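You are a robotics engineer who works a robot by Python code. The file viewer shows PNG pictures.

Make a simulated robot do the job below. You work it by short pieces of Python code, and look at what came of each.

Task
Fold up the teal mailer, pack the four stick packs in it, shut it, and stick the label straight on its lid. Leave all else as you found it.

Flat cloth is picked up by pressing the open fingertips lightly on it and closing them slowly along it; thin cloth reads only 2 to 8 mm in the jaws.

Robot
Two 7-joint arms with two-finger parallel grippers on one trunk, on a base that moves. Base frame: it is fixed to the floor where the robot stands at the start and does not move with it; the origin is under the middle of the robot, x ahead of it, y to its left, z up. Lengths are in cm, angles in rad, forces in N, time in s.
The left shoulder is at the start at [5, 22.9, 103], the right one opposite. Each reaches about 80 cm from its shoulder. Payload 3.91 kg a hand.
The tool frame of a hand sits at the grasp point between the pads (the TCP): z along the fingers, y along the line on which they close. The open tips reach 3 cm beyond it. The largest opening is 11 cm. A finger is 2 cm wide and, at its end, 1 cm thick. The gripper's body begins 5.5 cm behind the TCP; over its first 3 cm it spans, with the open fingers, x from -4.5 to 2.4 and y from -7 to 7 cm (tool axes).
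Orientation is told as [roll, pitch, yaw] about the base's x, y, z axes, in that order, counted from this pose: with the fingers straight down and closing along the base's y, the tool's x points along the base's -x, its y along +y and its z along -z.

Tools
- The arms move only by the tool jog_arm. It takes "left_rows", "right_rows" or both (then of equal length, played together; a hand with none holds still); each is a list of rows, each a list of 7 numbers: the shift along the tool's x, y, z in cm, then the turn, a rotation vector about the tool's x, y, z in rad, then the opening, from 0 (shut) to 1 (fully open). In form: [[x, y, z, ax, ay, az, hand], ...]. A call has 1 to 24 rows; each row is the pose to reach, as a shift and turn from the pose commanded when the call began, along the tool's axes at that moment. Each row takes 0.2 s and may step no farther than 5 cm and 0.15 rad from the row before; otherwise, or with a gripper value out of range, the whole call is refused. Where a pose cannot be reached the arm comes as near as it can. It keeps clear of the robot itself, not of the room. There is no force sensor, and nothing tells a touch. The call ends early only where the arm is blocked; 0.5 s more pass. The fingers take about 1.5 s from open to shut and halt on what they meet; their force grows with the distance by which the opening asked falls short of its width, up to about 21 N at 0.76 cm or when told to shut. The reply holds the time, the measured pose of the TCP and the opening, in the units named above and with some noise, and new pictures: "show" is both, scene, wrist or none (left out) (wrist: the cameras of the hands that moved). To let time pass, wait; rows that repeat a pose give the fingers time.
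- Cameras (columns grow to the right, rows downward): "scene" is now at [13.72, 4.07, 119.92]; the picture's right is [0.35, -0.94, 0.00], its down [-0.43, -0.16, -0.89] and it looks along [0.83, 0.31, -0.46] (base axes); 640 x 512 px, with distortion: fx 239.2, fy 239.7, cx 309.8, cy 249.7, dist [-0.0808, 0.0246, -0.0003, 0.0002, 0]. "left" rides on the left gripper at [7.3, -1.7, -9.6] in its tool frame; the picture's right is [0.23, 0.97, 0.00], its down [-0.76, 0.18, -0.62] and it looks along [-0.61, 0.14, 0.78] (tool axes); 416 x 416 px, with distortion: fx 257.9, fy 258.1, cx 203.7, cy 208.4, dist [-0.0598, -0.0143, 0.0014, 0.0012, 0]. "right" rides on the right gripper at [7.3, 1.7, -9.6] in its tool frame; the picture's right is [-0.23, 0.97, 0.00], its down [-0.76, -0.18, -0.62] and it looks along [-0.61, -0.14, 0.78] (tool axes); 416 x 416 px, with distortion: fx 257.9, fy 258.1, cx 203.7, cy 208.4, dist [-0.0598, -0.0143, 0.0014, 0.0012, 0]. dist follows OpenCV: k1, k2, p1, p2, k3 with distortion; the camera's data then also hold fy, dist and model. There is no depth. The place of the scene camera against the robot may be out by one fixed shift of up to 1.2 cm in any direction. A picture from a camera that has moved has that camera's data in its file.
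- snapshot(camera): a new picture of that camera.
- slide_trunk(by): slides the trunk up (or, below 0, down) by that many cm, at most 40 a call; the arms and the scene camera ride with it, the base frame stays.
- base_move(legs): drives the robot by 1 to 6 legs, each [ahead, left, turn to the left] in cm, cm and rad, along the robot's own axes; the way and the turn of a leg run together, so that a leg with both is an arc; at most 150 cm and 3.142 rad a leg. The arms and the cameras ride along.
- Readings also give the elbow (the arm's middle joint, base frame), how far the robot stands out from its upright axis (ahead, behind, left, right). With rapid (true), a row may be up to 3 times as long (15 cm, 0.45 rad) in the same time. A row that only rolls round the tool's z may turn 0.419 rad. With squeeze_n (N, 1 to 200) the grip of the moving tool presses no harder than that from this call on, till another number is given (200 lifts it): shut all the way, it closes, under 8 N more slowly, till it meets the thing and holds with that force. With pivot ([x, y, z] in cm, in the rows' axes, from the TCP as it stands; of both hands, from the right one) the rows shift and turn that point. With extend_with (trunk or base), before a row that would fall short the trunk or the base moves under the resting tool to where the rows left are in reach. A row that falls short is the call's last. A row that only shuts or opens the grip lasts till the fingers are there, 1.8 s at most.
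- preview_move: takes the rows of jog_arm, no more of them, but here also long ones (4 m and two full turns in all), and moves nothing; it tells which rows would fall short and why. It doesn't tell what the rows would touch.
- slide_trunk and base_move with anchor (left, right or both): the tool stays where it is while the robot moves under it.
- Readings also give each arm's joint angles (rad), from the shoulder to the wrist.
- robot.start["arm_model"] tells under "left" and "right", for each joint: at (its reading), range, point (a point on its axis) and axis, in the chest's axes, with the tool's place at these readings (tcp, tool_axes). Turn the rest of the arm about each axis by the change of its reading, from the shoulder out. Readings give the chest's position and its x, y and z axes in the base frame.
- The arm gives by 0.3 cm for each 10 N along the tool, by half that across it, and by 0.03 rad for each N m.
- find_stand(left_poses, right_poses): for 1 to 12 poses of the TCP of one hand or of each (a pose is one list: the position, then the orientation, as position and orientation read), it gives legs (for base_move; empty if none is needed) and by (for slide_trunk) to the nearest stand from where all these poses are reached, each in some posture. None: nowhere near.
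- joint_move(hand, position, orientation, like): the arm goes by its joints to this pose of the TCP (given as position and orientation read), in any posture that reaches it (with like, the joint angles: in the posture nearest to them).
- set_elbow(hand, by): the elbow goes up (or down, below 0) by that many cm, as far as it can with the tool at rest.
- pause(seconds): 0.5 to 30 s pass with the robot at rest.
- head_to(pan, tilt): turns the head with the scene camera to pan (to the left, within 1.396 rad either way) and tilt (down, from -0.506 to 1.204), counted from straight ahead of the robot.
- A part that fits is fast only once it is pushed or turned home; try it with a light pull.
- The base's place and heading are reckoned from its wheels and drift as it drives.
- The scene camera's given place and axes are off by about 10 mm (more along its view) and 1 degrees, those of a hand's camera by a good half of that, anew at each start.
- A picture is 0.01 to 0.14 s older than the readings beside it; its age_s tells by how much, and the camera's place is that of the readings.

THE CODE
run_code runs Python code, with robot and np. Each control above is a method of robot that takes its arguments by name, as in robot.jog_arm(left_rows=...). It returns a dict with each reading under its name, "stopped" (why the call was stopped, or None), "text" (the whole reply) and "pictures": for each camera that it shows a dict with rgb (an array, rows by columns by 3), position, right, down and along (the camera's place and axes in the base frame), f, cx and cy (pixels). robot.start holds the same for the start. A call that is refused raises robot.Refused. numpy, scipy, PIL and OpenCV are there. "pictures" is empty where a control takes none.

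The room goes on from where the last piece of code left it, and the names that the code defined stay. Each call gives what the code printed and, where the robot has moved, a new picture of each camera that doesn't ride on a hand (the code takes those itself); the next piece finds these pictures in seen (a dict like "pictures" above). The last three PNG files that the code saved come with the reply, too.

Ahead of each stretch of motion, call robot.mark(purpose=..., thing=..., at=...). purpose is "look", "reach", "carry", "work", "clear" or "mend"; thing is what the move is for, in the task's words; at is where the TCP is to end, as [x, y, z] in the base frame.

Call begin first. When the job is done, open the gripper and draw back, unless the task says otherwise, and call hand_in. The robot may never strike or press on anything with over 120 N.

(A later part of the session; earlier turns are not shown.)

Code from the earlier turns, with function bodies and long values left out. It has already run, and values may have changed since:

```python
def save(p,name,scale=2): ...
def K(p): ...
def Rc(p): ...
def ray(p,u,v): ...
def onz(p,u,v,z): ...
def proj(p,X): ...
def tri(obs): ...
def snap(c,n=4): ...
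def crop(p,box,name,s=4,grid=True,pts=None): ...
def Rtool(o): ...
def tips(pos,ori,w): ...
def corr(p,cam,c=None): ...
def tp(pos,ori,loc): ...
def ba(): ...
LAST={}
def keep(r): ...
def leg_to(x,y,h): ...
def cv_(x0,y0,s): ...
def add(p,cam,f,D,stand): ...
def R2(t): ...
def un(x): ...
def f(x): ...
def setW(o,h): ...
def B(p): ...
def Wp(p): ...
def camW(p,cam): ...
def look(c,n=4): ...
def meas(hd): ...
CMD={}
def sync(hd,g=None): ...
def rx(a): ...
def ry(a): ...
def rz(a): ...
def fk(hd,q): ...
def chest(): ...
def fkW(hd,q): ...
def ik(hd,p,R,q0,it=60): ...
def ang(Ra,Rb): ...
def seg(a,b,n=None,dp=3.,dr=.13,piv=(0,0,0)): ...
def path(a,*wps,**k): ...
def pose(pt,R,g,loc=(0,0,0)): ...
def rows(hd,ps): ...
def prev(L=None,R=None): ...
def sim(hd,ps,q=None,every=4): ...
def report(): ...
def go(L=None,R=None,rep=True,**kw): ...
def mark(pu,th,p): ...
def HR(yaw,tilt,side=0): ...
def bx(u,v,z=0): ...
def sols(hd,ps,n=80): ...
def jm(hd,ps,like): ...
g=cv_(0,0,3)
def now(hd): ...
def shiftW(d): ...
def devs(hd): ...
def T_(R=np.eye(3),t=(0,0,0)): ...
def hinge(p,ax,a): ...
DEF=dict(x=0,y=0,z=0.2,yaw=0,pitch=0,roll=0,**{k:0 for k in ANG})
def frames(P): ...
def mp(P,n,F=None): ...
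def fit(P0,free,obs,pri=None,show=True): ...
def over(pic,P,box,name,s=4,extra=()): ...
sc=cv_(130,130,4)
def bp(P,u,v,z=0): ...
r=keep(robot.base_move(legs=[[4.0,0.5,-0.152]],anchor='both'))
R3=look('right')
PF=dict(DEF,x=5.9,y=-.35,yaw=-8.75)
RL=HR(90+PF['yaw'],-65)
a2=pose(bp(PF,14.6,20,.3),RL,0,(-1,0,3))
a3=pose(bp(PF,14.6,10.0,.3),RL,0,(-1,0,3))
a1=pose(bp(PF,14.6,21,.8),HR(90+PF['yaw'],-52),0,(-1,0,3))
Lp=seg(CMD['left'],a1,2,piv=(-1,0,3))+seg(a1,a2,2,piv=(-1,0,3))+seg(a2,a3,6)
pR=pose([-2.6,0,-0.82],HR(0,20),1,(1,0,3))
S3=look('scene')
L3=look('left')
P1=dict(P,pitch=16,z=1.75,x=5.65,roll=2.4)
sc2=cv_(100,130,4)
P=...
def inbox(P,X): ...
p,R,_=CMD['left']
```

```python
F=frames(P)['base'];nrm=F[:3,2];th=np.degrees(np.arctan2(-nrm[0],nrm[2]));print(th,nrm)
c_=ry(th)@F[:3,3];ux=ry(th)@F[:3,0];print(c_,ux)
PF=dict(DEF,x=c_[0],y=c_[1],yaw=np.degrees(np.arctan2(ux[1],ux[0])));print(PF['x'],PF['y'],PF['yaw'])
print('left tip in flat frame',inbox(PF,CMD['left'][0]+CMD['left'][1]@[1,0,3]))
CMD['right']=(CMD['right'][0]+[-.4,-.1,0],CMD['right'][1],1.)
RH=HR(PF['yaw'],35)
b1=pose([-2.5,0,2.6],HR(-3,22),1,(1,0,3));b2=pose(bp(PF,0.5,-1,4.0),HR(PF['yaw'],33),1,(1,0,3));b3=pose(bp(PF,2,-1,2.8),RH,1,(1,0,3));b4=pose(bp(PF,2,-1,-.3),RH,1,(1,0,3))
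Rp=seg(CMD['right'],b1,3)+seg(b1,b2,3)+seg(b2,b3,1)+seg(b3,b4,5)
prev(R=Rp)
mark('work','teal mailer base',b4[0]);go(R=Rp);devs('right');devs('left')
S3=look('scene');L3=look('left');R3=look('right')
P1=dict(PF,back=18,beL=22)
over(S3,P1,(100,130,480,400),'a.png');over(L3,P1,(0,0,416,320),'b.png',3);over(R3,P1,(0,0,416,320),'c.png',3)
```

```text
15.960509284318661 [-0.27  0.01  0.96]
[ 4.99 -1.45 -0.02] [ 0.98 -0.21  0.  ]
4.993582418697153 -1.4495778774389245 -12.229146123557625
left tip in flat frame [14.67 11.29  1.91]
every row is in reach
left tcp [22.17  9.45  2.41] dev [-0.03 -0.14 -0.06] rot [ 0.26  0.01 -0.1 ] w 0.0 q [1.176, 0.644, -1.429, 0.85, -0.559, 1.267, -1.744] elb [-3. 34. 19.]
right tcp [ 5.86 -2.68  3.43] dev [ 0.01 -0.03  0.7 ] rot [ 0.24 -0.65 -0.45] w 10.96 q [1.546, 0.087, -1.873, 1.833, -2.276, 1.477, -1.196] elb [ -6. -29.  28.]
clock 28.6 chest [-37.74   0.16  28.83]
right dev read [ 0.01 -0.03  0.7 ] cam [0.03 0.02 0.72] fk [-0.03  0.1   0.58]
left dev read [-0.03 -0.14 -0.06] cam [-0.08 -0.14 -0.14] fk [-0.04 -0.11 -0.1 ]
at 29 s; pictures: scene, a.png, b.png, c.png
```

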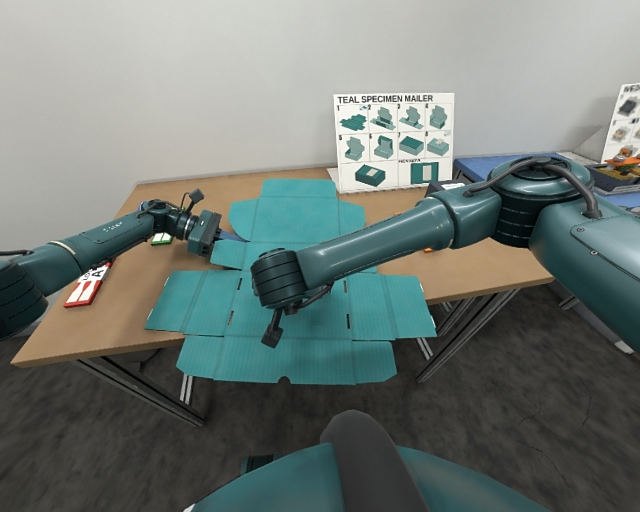

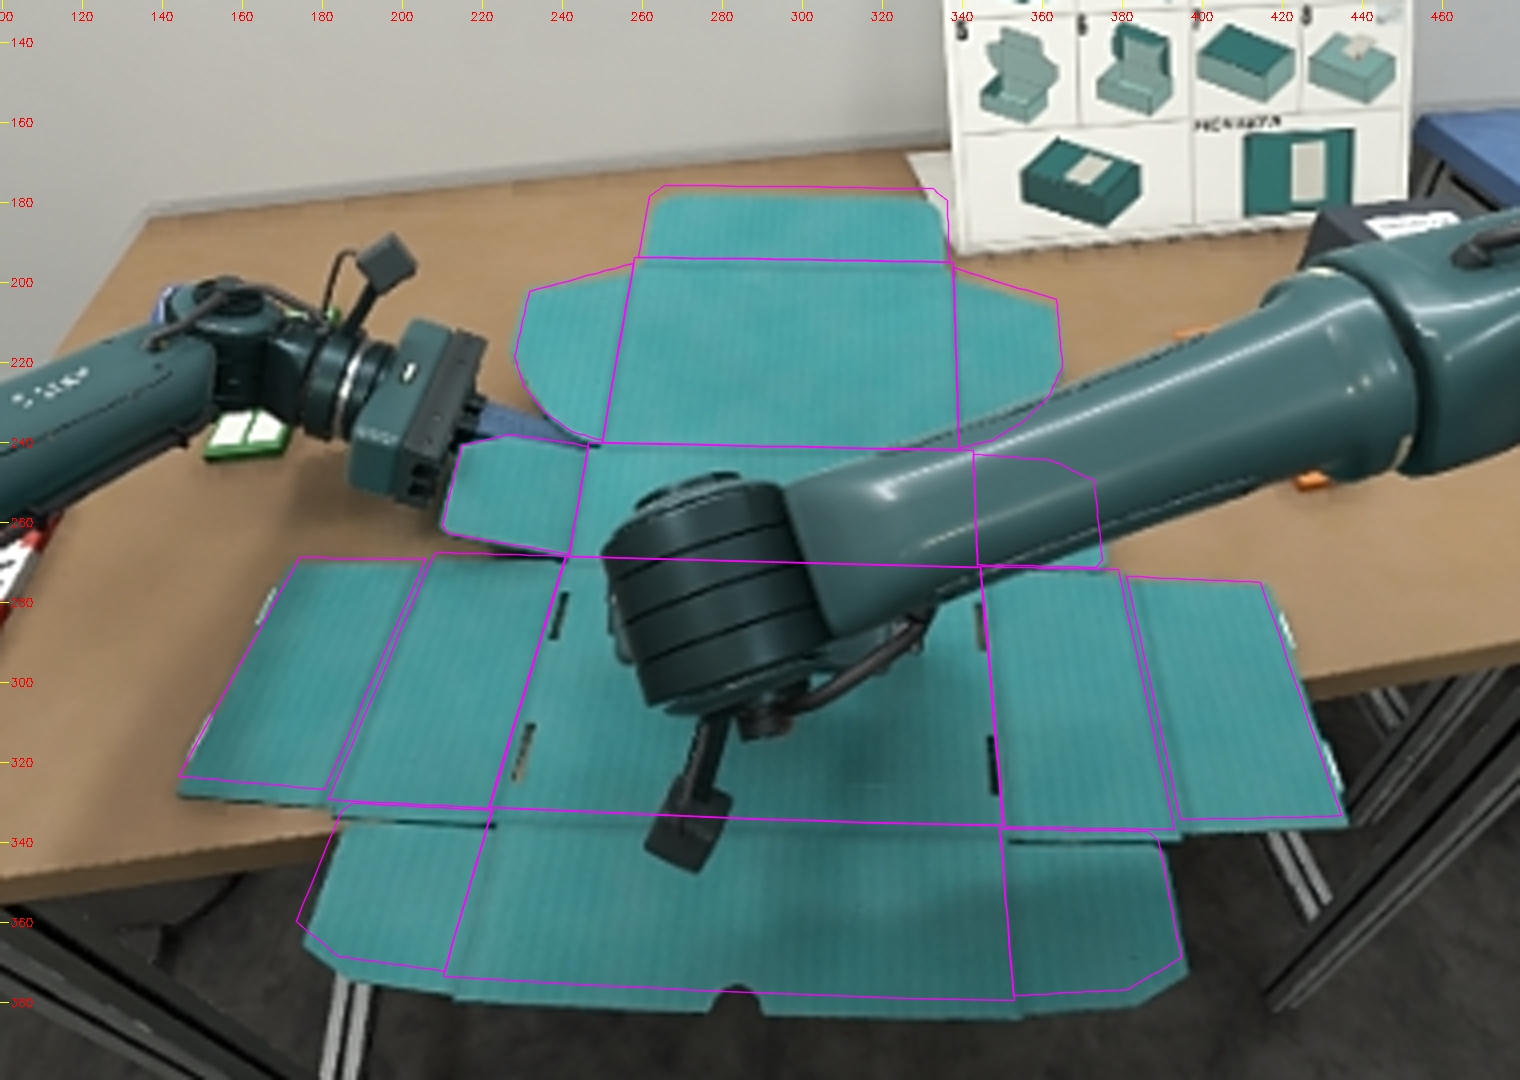

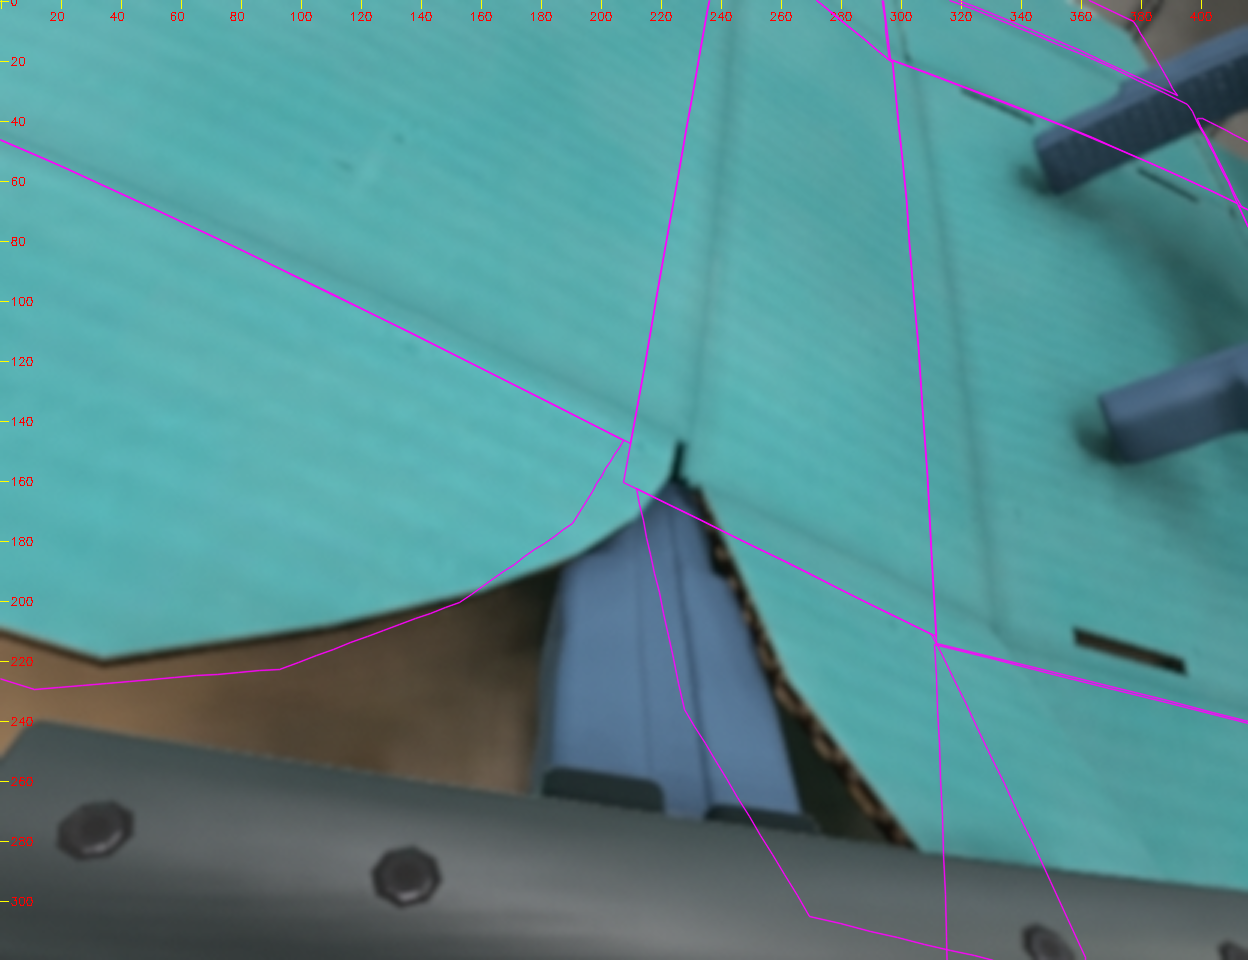

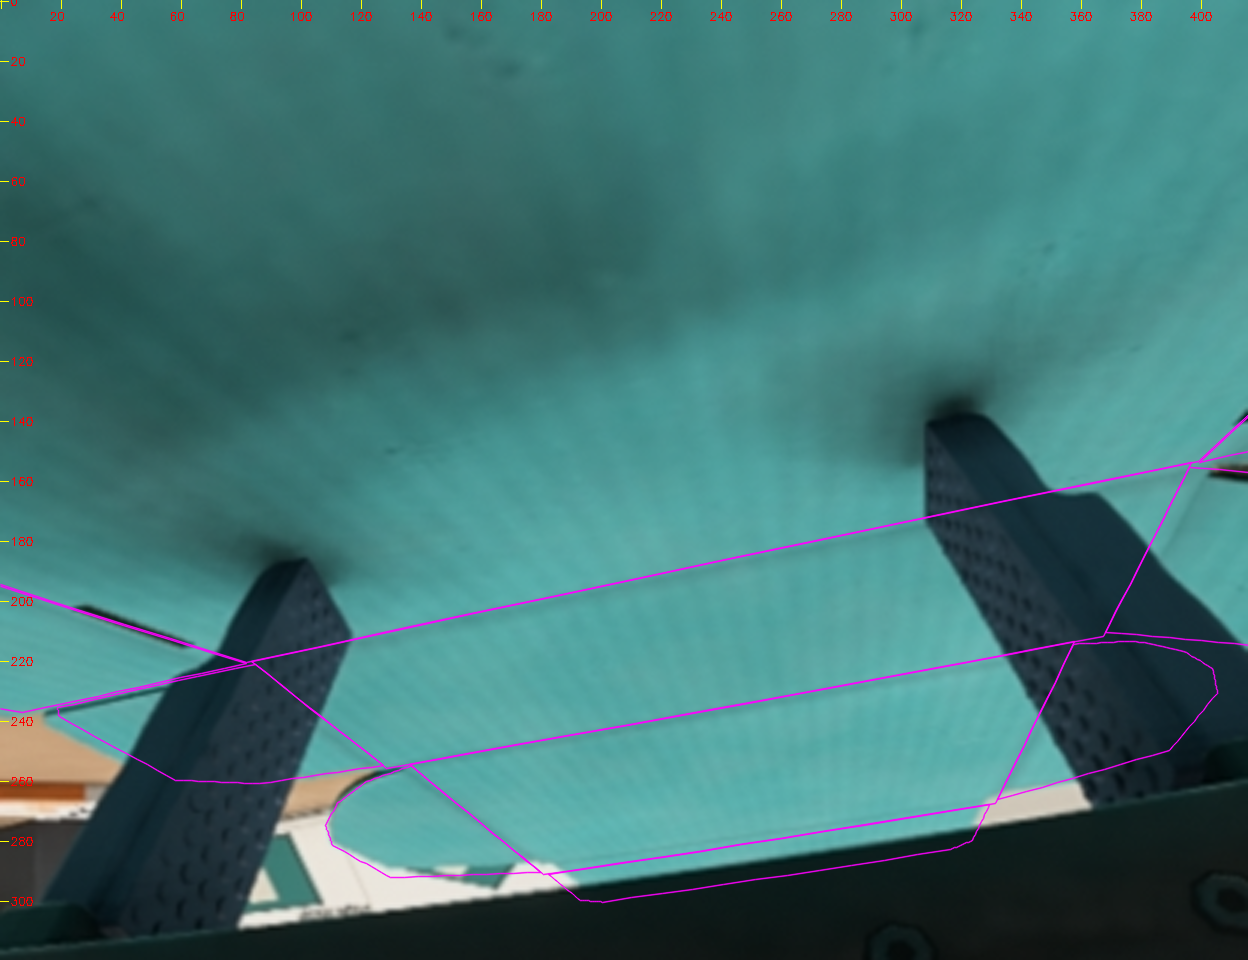

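```python
P=fit(P1,['x','y','z','yaw','pitch','roll','back','lid','beL'],[(S3,sc2,dict(wfL=(177,794),wfR=(1349,827),cfL=(495,826),cfR=(1000,841),cbL=(565,561),eAL=(302,942),eAR=(1189,972),fwR=(1021,1019),fwL=(456,1000),lfL=(636,266),lfR=(950,268),dwL=(517,361),lhL=(602,444),sfL=(523,753),sfR=(994,765),sbL=(559,616))),
 (L3,g,dict(cbL=(998,634),lhL=(682,441),sbL=(1130,651),dwL=(105,662),bBL=(792,693),cbR=(910,62))),(R3,g,dict(cbL=(1210,472),cbR=(250,664),sbR=(137,626),lhR=(403,769)))])
PF=dict(DEF,x=P['x'],y=P['y'],yaw=P['yaw'])
print(inbox(PF,CMD['left'][0]+CMD['left'][1]@[1,1,3]))
def backpose(th,r,v,inc,yo):
    t=np.radians(th);R=HR(90+PF['yaw']+yo,-(90-inc))
    loc=(np.interp(th,[80,100],[1,-1]),1,3)
    return pose(bp(PF,7.8+r*np.cos(t)+.15*np.sin(t),v,.15+r*np.sin(t)-.15*np.cos(t)),R,0,loc)
Lp=[backpose(th,np.interp(th,[18,40,60],[6.7,6.1,6.2]),11.0,np.interp(th,[18,55],[25,13]),np.interp(th,[18,70],[3,-12])) for th in np.arange(20,58,4.)]
prev(L=Lp)
mark('work','teal mailer back wall',Lp[-1][0]);go(L=Lp);devs('right');devs('left')
S3=look('scene');L3=look('left');R3=look('right')
P1=dict(PF,back=56,beL=10)
over(S3,P1,(100,130,480,400),'a.png');over(L3,P1,(0,0,416,320),'b.png',3);over(R3,P1,(0,0,416,320),'c.png',3)
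```

```text
{'x': '4.30±0.05', 'y': '-1.63±0.05', 'z': '0.21±0.07', 'yaw': '-11.41±0.17', 'pitch': '2.40±0.54', 'roll': '0.91±0.29', 'back': '16.00±1.34', 'lid': '-2.43±2.07', 'beL': '24.27±2.69'}
res [-0.7  0.3 -0.8  0.1 -0.1 -0.2  2.9 -0.2 -0.1  0.2 -0.1  1.   0.2  0.3  1.1  0.  -0.7  0.2 -0.6 -0.7  0.4  0.4 -1.6 -0.5 -1.   0.3  0.2  0.   0.1
  0.2  0.   0.  -1.8 -0.2  0.7 -1.  -0.1  0.2 -0.7  3.9 -1.5 -1.4 -0.8 -0.6  0.9 -0.5 -3.5  0.3 -0.5 -0.6 -1.2  0.3]
[14.48 11.34  1.91]
every row is in reach
left tcp [19.67  9.53  5.24] dev [ 0.05 -0.02  0.35] rot [-0.03 -0.4  -0.03] w 0.0 q [1.143, 0.586, -1.351, 0.721, -0.454, 1.553, -1.861] elb [-2. 33. 18.]
right tcp [ 5.65 -2.53  3.1 ] dev [-0.21  0.13  0.37] rot [ 0.04 -0.02 -0.22] w 10.98 q [1.546, 0.089, -1.874, 1.836, -2.271, 1.475, -1.203] elb [ -6. -29.  27.]
clock 30.9 chest [-37.74   0.16  28.82]
right dev read [-0.21  0.13  0.37] cam [-0.1   0.03  0.57] fk [-0.18  0.05  0.47]
left dev read [ 0.05 -0.02  0.35] cam [ 0.11 -0.02  0.02] fk [0.06 0.1  0.13]
at 31 s; pictures: scene, a.png, b.png, c.png
```

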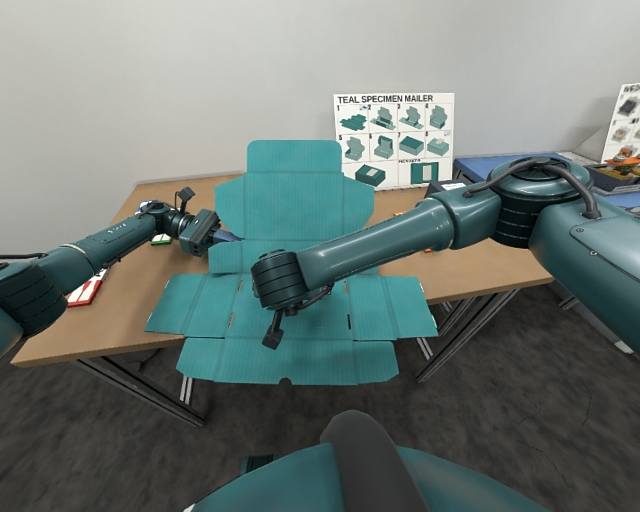

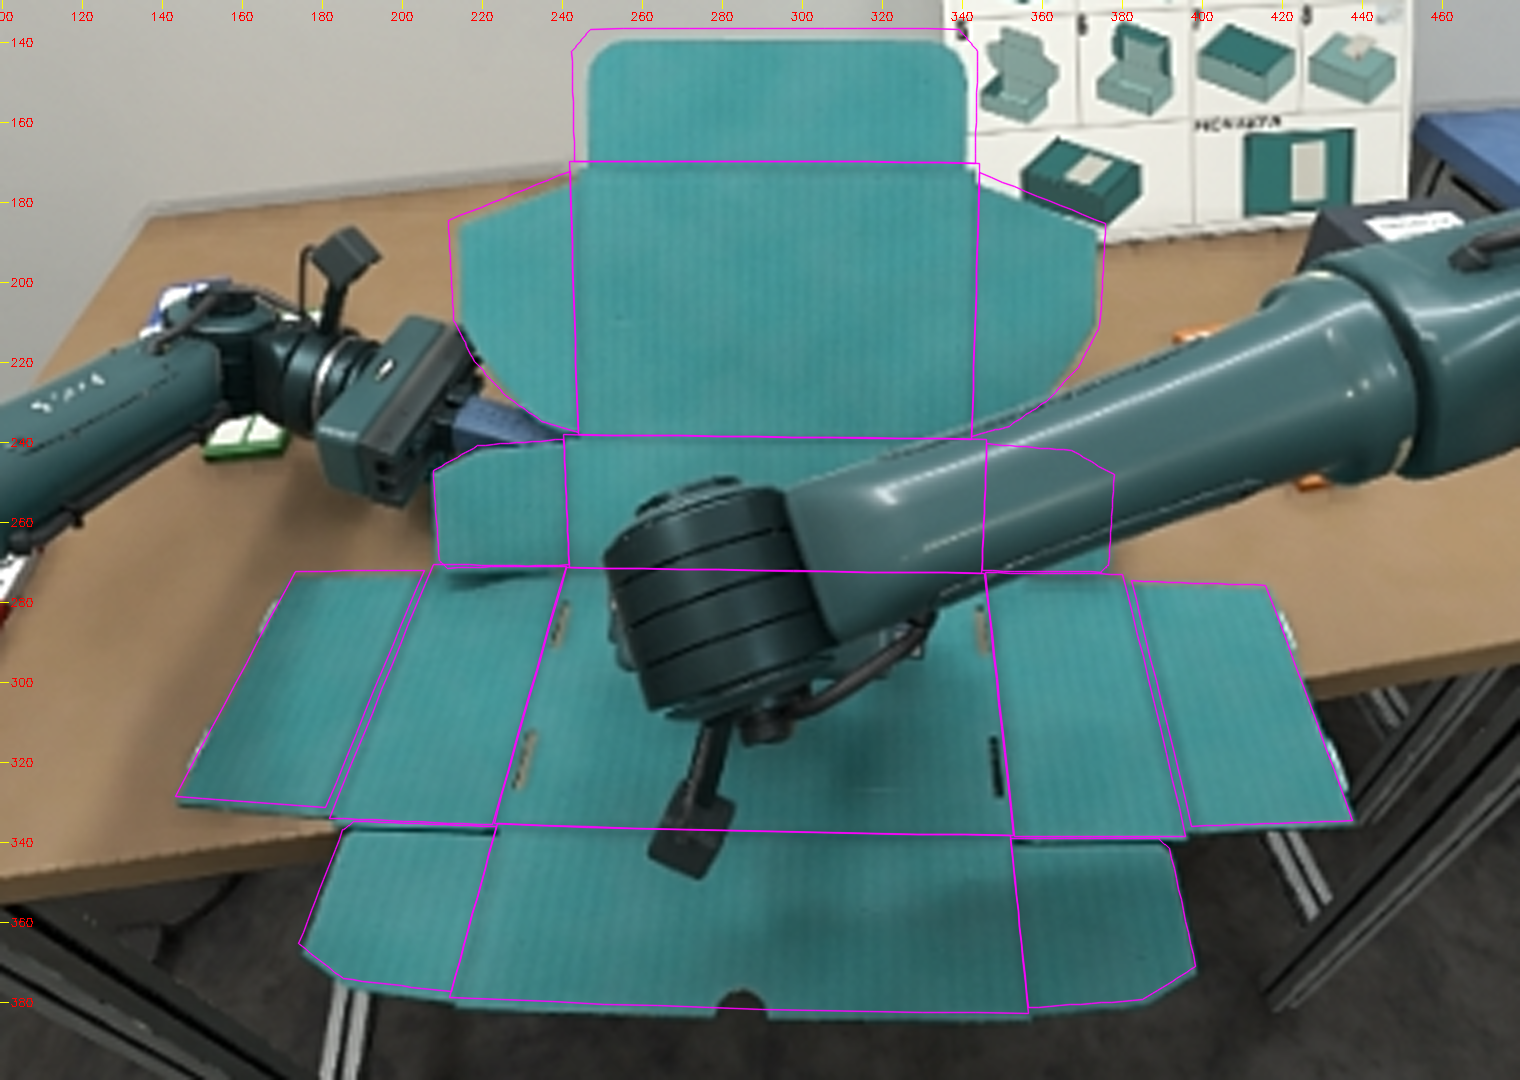

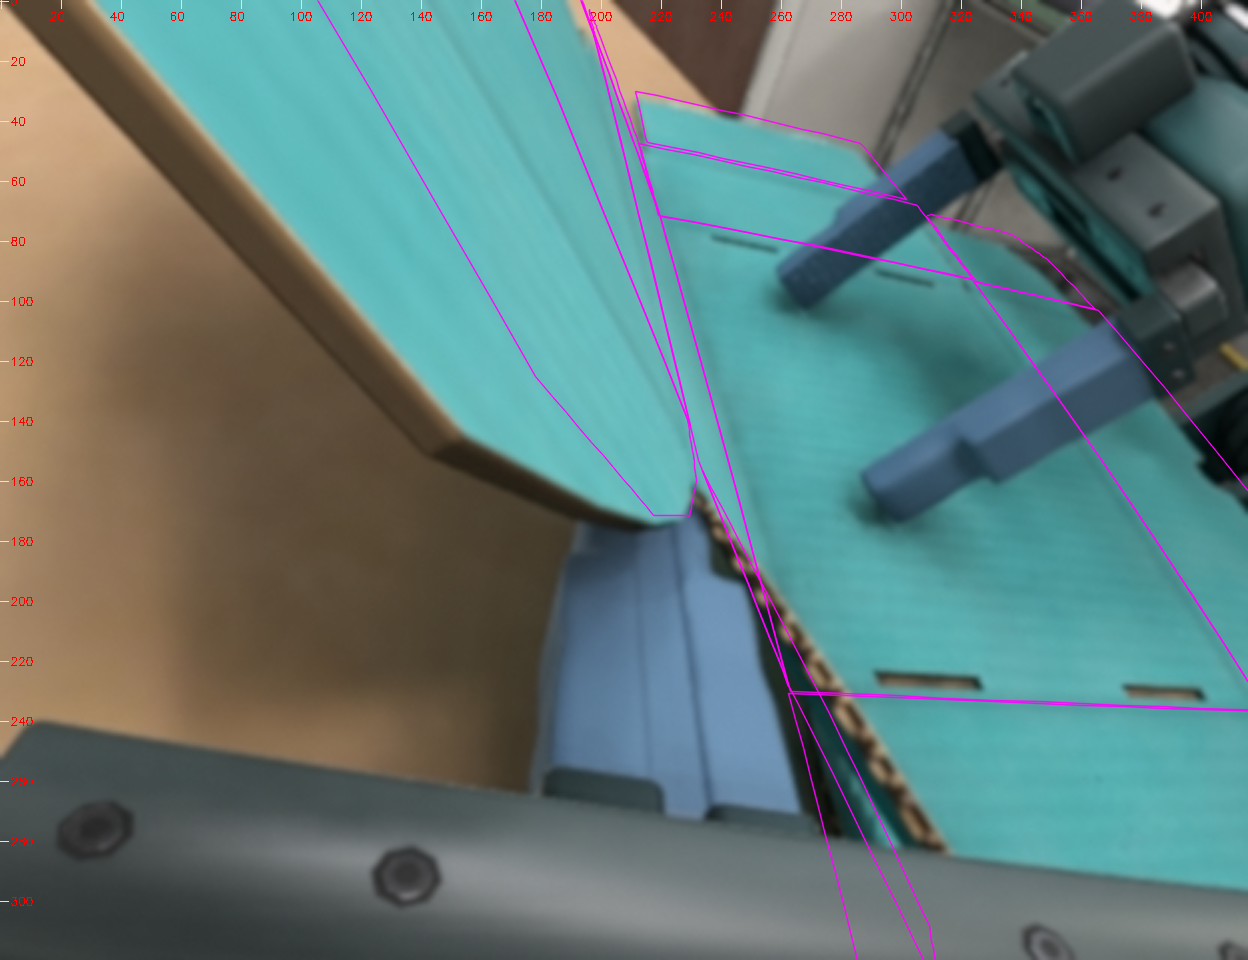

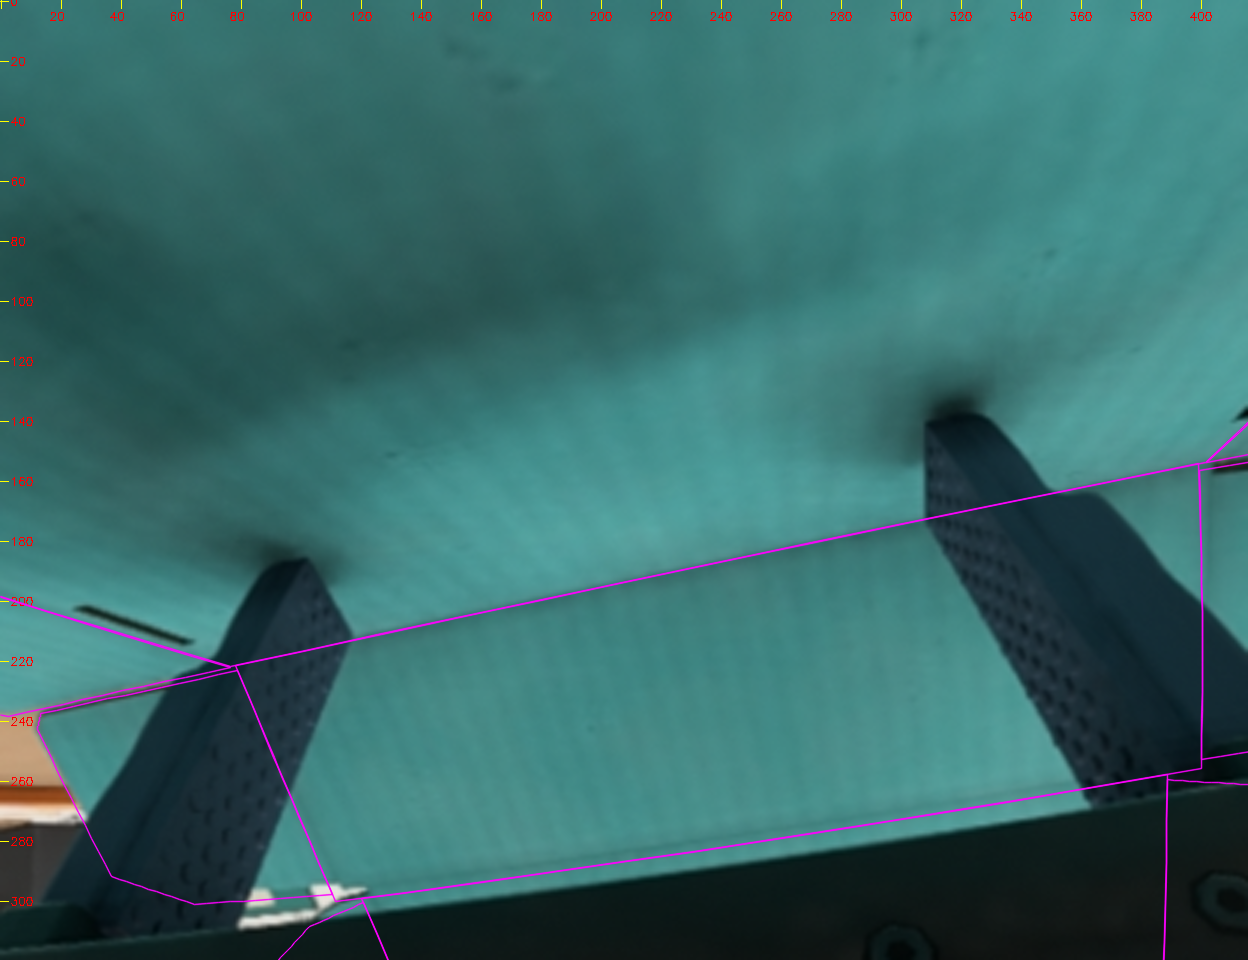

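```python
P=fit(P1,['x','y','yaw','back','lid','beL'],[(S3,sc2,dict(wfL=(176,804),wfR=(1353,827),cfL=(496,829),cfR=(1010,841),cbL=(567,570),eAL=(299,949),eAR=(1197,976),fwR=(1028,1019),fwL=(452,1005),lfL=(580,168),lfR=(975,170),dwL=(461,325),dfL=(460,230),dfR=(1099,233),sfL=(524,759),sfR=(997,766),sbL=(559,625),beL=(440,586))),
 (L3,g,dict(sbL=(928,682),sfL=(1163,692),dfL=(465,433),sbR=(745,244),sfR=(905,279))),(R3,g,dict(cbL=(1210,468),sbR=(134,626)))])
PF=dict(DEF,x=P['x'],y=P['y'],yaw=P['yaw'])
Lp=[backpose(th,6.2,11.0,13,np.interp(th,[18,70],[3,-12])) for th in [60,65,70,75,80,85,90,94,97,99]]
Lp+=[Lp[-1]]+[backpose(th,6.2,11.3,13,-12) for th in [92,82,72]]
prev(L=Lp)
mark('work','teal mailer back wall',Lp[9][0]);go(L=Lp[:11]);devs('right');devs('left')
S4a=look('scene')
go(L=Lp[11:],rep=False);devs('left')
S3=look('scene');L3=look('left');R3=look('right')
P1=dict(P,back=88)
over(S4a,dict(P,back=97),(100,80,480,400),'c.png',3);over(S3,P1,(100,80,480,400),'a.png',3);over(L3,P1,(0,0,416,320),'b.png',3)
```

```text
{'x': '80.75±4.08', 'y': '48.32±1.87', 'yaw': '-83.63±4.42', 'back': '34.84±32.24', 'lid': '-10.97±53.31', 'beL': '-95.28±171.80'}
res [   3.  -186.7 -325.1 -133.3  -85.9 -180.3 -228.7 -158.8  -67.8 -120.5  -46.2 -214.3 -298.  -180.7 -254.6 -200.2  -93.  -221.6  -33.4  -48.1 -132.9
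  -32.2  -18.2  -82.1   -8.4  -64.5 -171.   -37.1  -84.5 -163.6 -214.9 -142.2  -74.5 -132.7  -22.5 -113.5  -21.2  -28.2   -6.8  -78.2   -0.2   40.2
  -49.8   91.1    9.    -7.5   20.4   33.7  220.6   -1. ]
left hand would fall short: row 1, 2, 3, 4, 5, 6, 7, 8, 9, 10, 11, 12, 13, 14 (row 1: the arm is stretched; short by 79.0 cm and 1.239 rad; no clear posture reaches the last pose from here; with extend_with the robot looks for a place from which the rows are in reach)
Traceback (most recent call last):
  File "code25", line 8, in <module>
    mark('work','teal mailer back wall',Lp[9][0]);go(L=Lp[:11]);devs('right');devs('left')
                                                  ~~^^^^^^^^^^^
  File "code11", line 100, in go
    r=keep(robot.jog_arm(**{hd+'_rows':rows(hd,ps[i:i+m]) for hd,ps in T.items()},**kw))
           ~~~~~~~~~~~~~^^^^^^^^^^^^^^^^^^^^^^^^^^^^^^^^^^^^^^^^^^^^^^^^^^^^^^^^^^^^^^^
Refused: row 1 steps farther than a row can; nothing moved
at 31 s; pictures: scene
```

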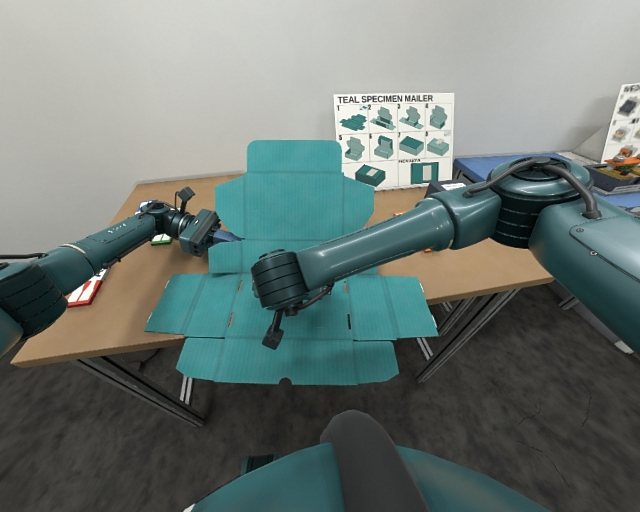

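```python
P=fit(P1,['x','y','yaw','back','lid','beL'],[(S3,sc2,dict(wfL=(176,804),wfR=(1353,827),cfL=(496,829),cfR=(1010,841),cbL=(567,570),eAL=(299,949),eAR=(1197,976),fwR=(1028,1019),fwL=(452,1005),lfL=(580,168),lfR=(975,170),dwL=(461,325),dfL=(460,230),dfR=(1099,233),sfL=(524,759),sfR=(997,766),sbL=(559,625),beL=(440,586))),
 (L3,g,dict(sbL=(928,682),sfL=(1163,692),sbR=(745,244),sfR=(905,279))),(R3,g,dict(cbL=(1210,468),sbR=(134,626)))])
over(L3,P,(0,0,416,320),'b.png',3)
```

```text
{'x': '4.08±0.05', 'y': '-1.61±0.05', 'yaw': '-11.38±0.15', 'back': '55.81±3.79', 'lid': '-6.98±6.05', 'beL': '37.66±6.93'}
res [-0.5 -0.8  0.4 -0.6 -0.6 -0.2  1.2 -0.3 -0.2  0.1 -0.4  0.   0.1 -1.1  0.5 -0.  -0.7 -0.5  0.2  1.1 -0.1  1.  -0.5 -0.5 -0.4 -0.9  0.2 -0.8 -0.2
 -0.5 -0.1  0.1  0.3 -0.5  0.3 -0.4  0.2 -0.3  1.7 -0.   0.6 -1.1  1.2 -1.4 -0.1 -1.7 -0.9  0.1]
at 31 s; pictures: b.png
```

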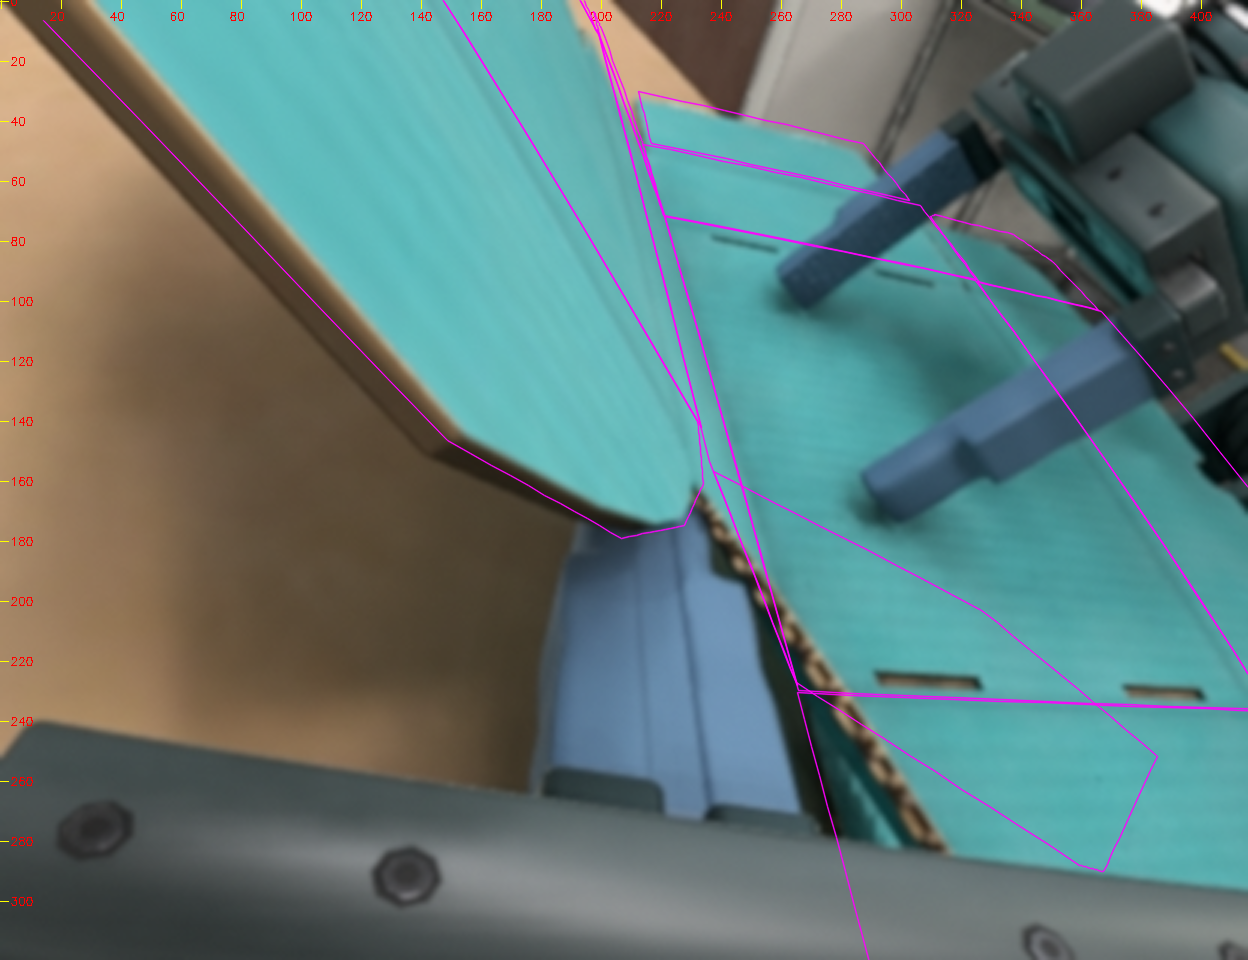

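```python
P['beL']=15
PF=dict(DEF,x=P['x'],y=P['y'],yaw=P['yaw'])
Lp=[backpose(th,6.2,11.0,13,np.interp(th,[18,70],[3,-12])) for th in [60,65,70,75,80,85,90,94,98,101]]
Lp+=[Lp[-1]]+[backpose(th,6.2,11.3,13,-12) for th in [92,82,72]]
mark('work','teal mailer back wall',Lp[9][0]);go(L=Lp[:11]);devs('right');devs('left')
S4a=look('scene');L4a=look('left')
go(L=Lp[11:],rep=False);devs('left')
S3=look('scene');L3=look('left');R3=look('right')
P1=dict(P,back=90,lid=-3)
over(S4a,dict(P,back=100,lid=-3),(100,80,480,400),'c.png',3);over(S3,P1,(100,80,480,400),'a.png',3);over(L3,P1,(0,0,416,320),'b.png',3)
```

```text
left tcp [15.04  9.68  8.19] dev [ 0.17 -0.24  0.28] rot [ 0.24 -0.44 -0.24] w 0.0 q [1.161, 0.77, -1.388, 1.091, -0.426, 1.456, -1.785] elb [-4. 38. 20.]
right tcp [ 5.66 -2.6   3.17] dev [-0.2   0.06  0.44] rot [0.01 0.05 0.09] w 10.96 q [1.545, 0.087, -1.874, 1.834, -2.269, 1.473, -1.206] elb [ -6. -29.  27.]
clock 33.4 chest [-37.73   0.14  28.82]
right dev read [-0.2   0.06  0.44] cam [-0.23 -0.08  0.62] fk [-0.2   0.14  0.41]
left dev read [ 0.17 -0.24  0.28] cam [ 0.08 -0.19  0.28] fk [ 0.08 -0.14  0.25]
left dev read [-0.01 -0.12  0.21] cam [-0.03 -0.14  0.3 ] fk [-0.01 -0.09  0.1 ]
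at 34 s; pictures: scene, c.png, a.png, b.png
```

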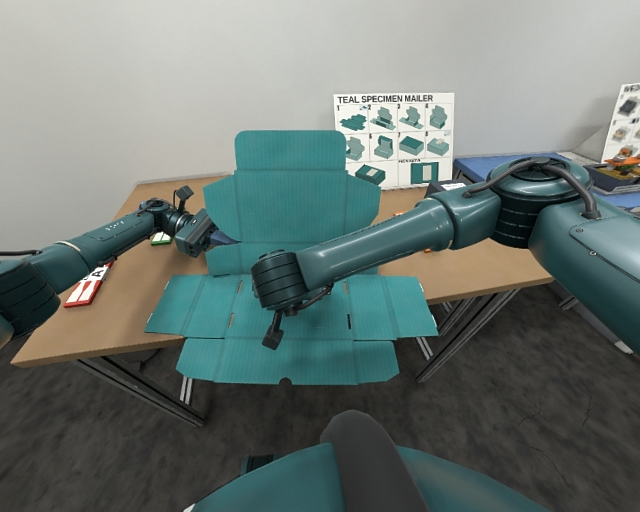

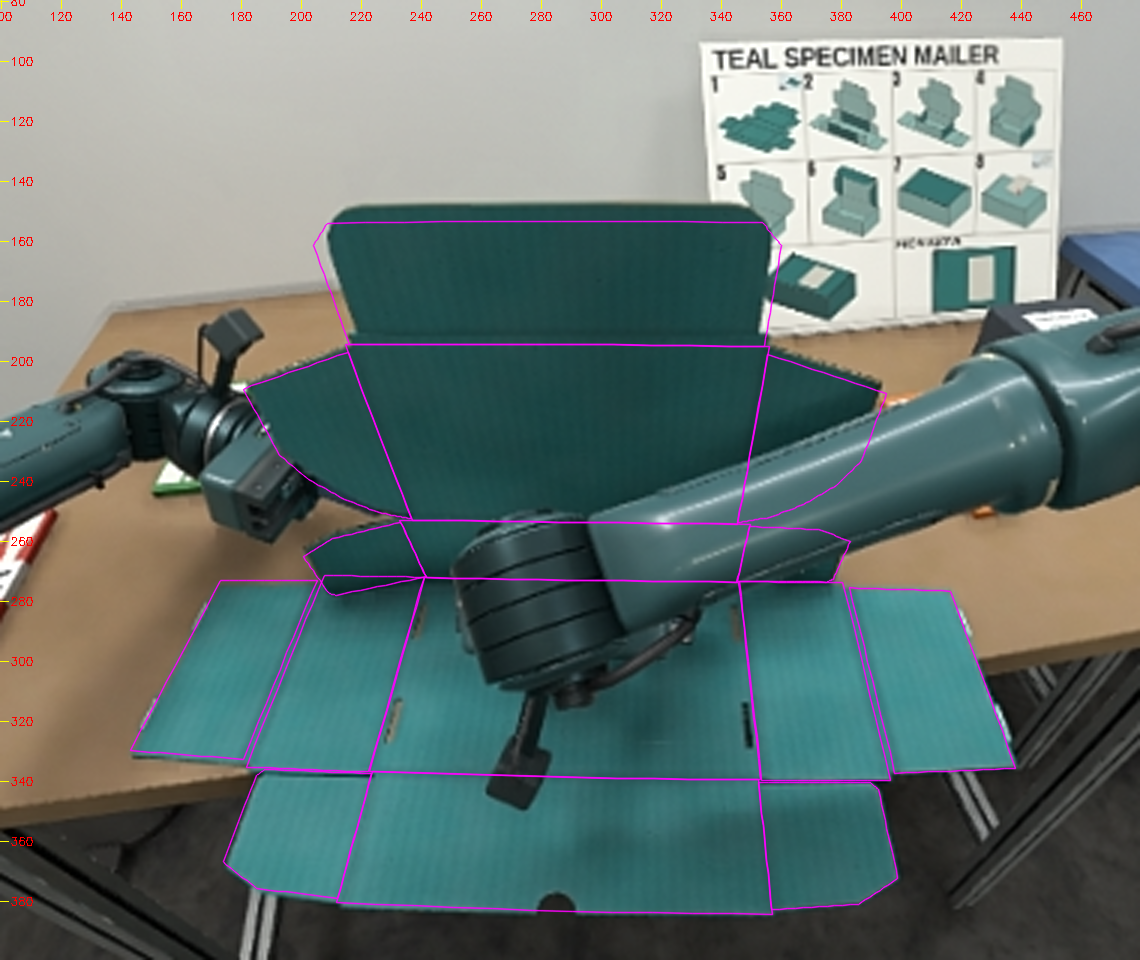

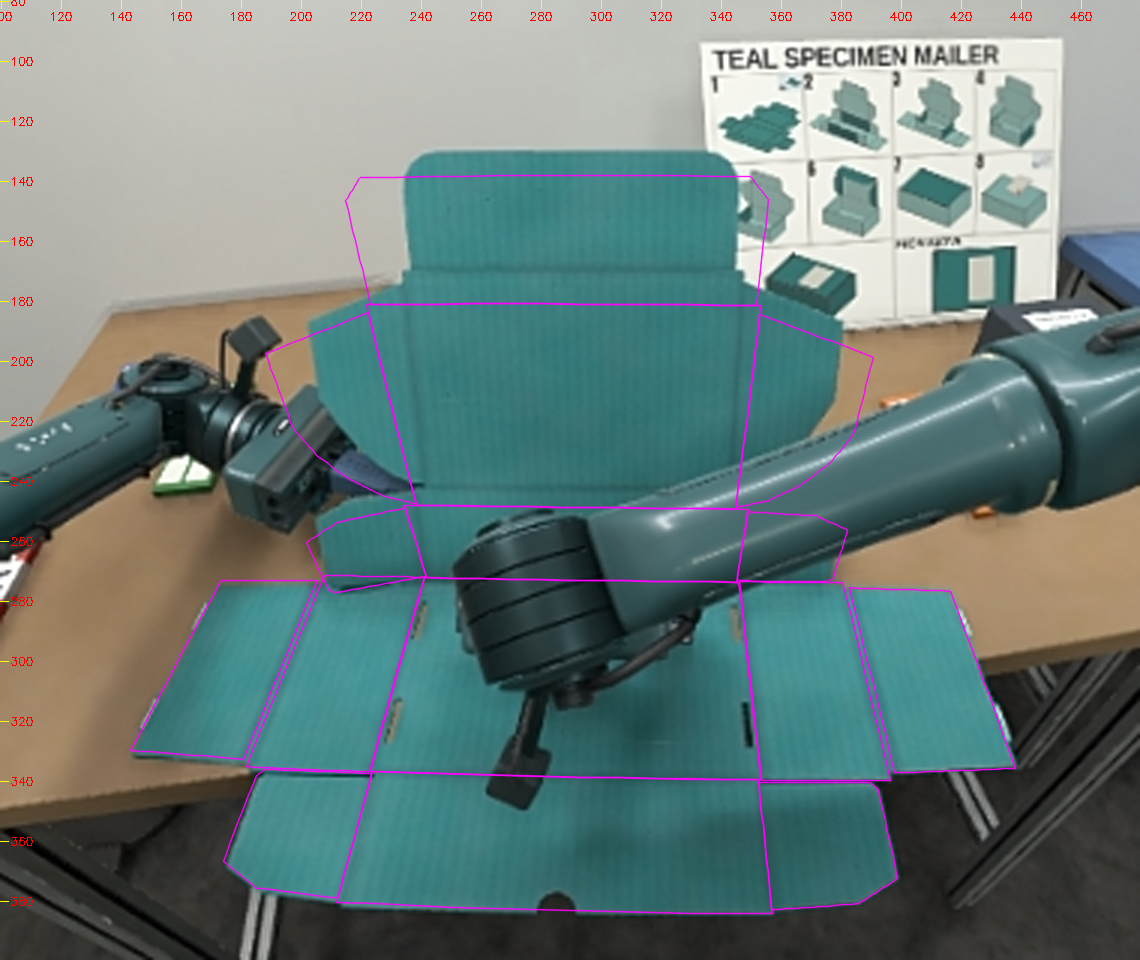

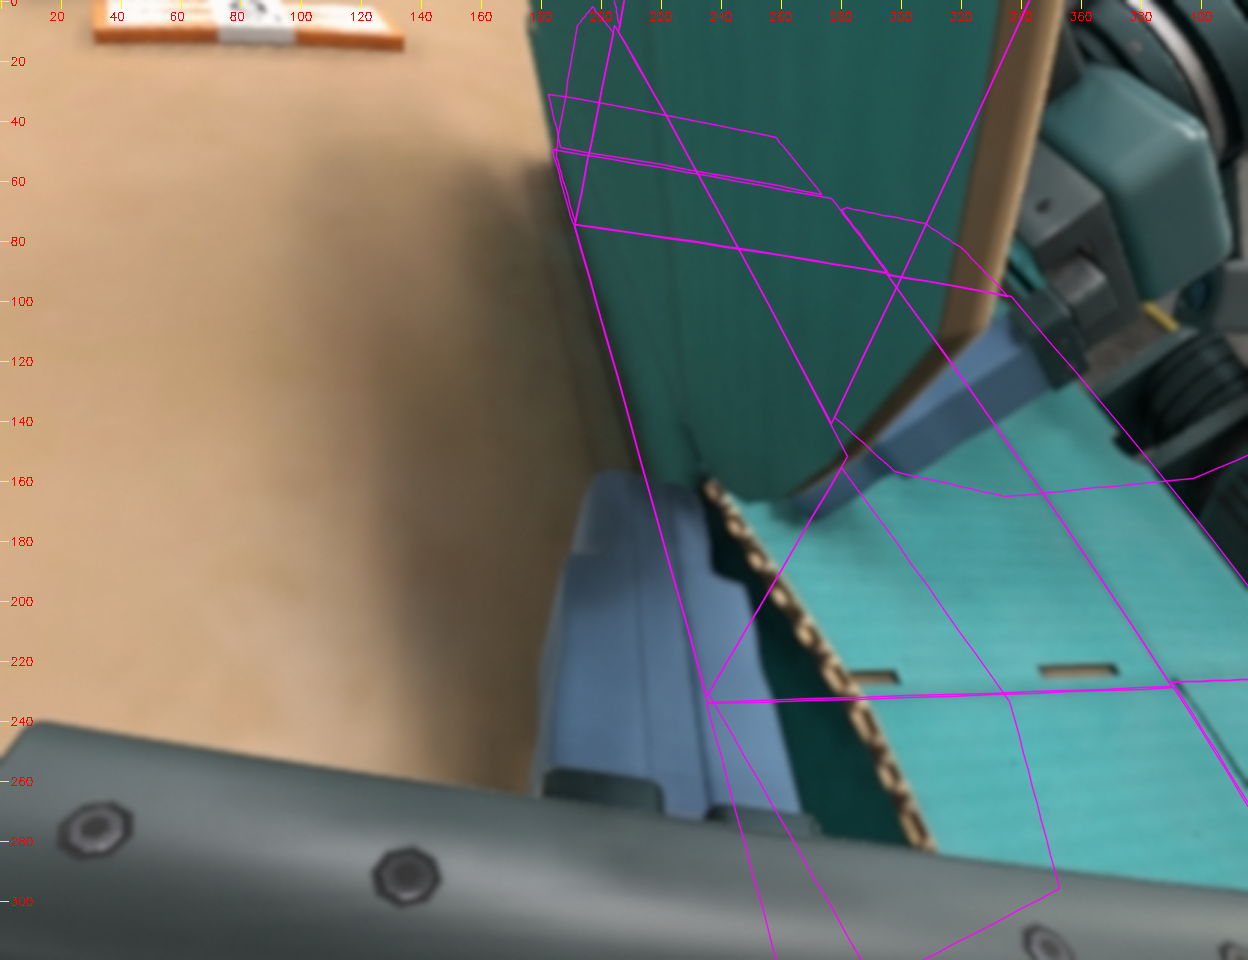

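```python
sc3=cv_(100,80,3)
Pa=fit(dict(P,back=100,lid=0),['back','lid','tuck'],[(S4a,sc3,dict(lfL=(349,334),lfR=(767,336),dfL=(247,383),dfR=(882,384),lhL=(411,518)))])
Pb=fit(dict(P,back=75,lid=0),['back','lid'],[(S3,sc3,dict(lfL=(402,270),lfR=(743,271),dfL=(308,321),dfR=(842,322),lhL=(422,486))),(L3,g,dict(lhL=(683,425)))])
over(L3,Pb,(0,0,416,320),'b.png',3);over(L4a,Pa,(0,0,416,320),'a.png',3);over(R3,Pb,(0,0,416,320),'c.png',3)
```

```text
{'back': '98.67±1.80', 'lid': '-4.50±2.99', 'tuck': '0.00±60.00'}
res [ 1.   0.5 -0.5  0.4  0.3 -0.9  0.5  0.1 -0.1  0. ]
{'back': '69.85±0.83', 'lid': '-0.90±2.20'}
res [ 1.1  0.7  0.2  0.7  0.  -0.6  1.7 -0.1  0.9 -0.5  0.4  2.3]
at 34 s; pictures: b.png, a.png, c.png
```

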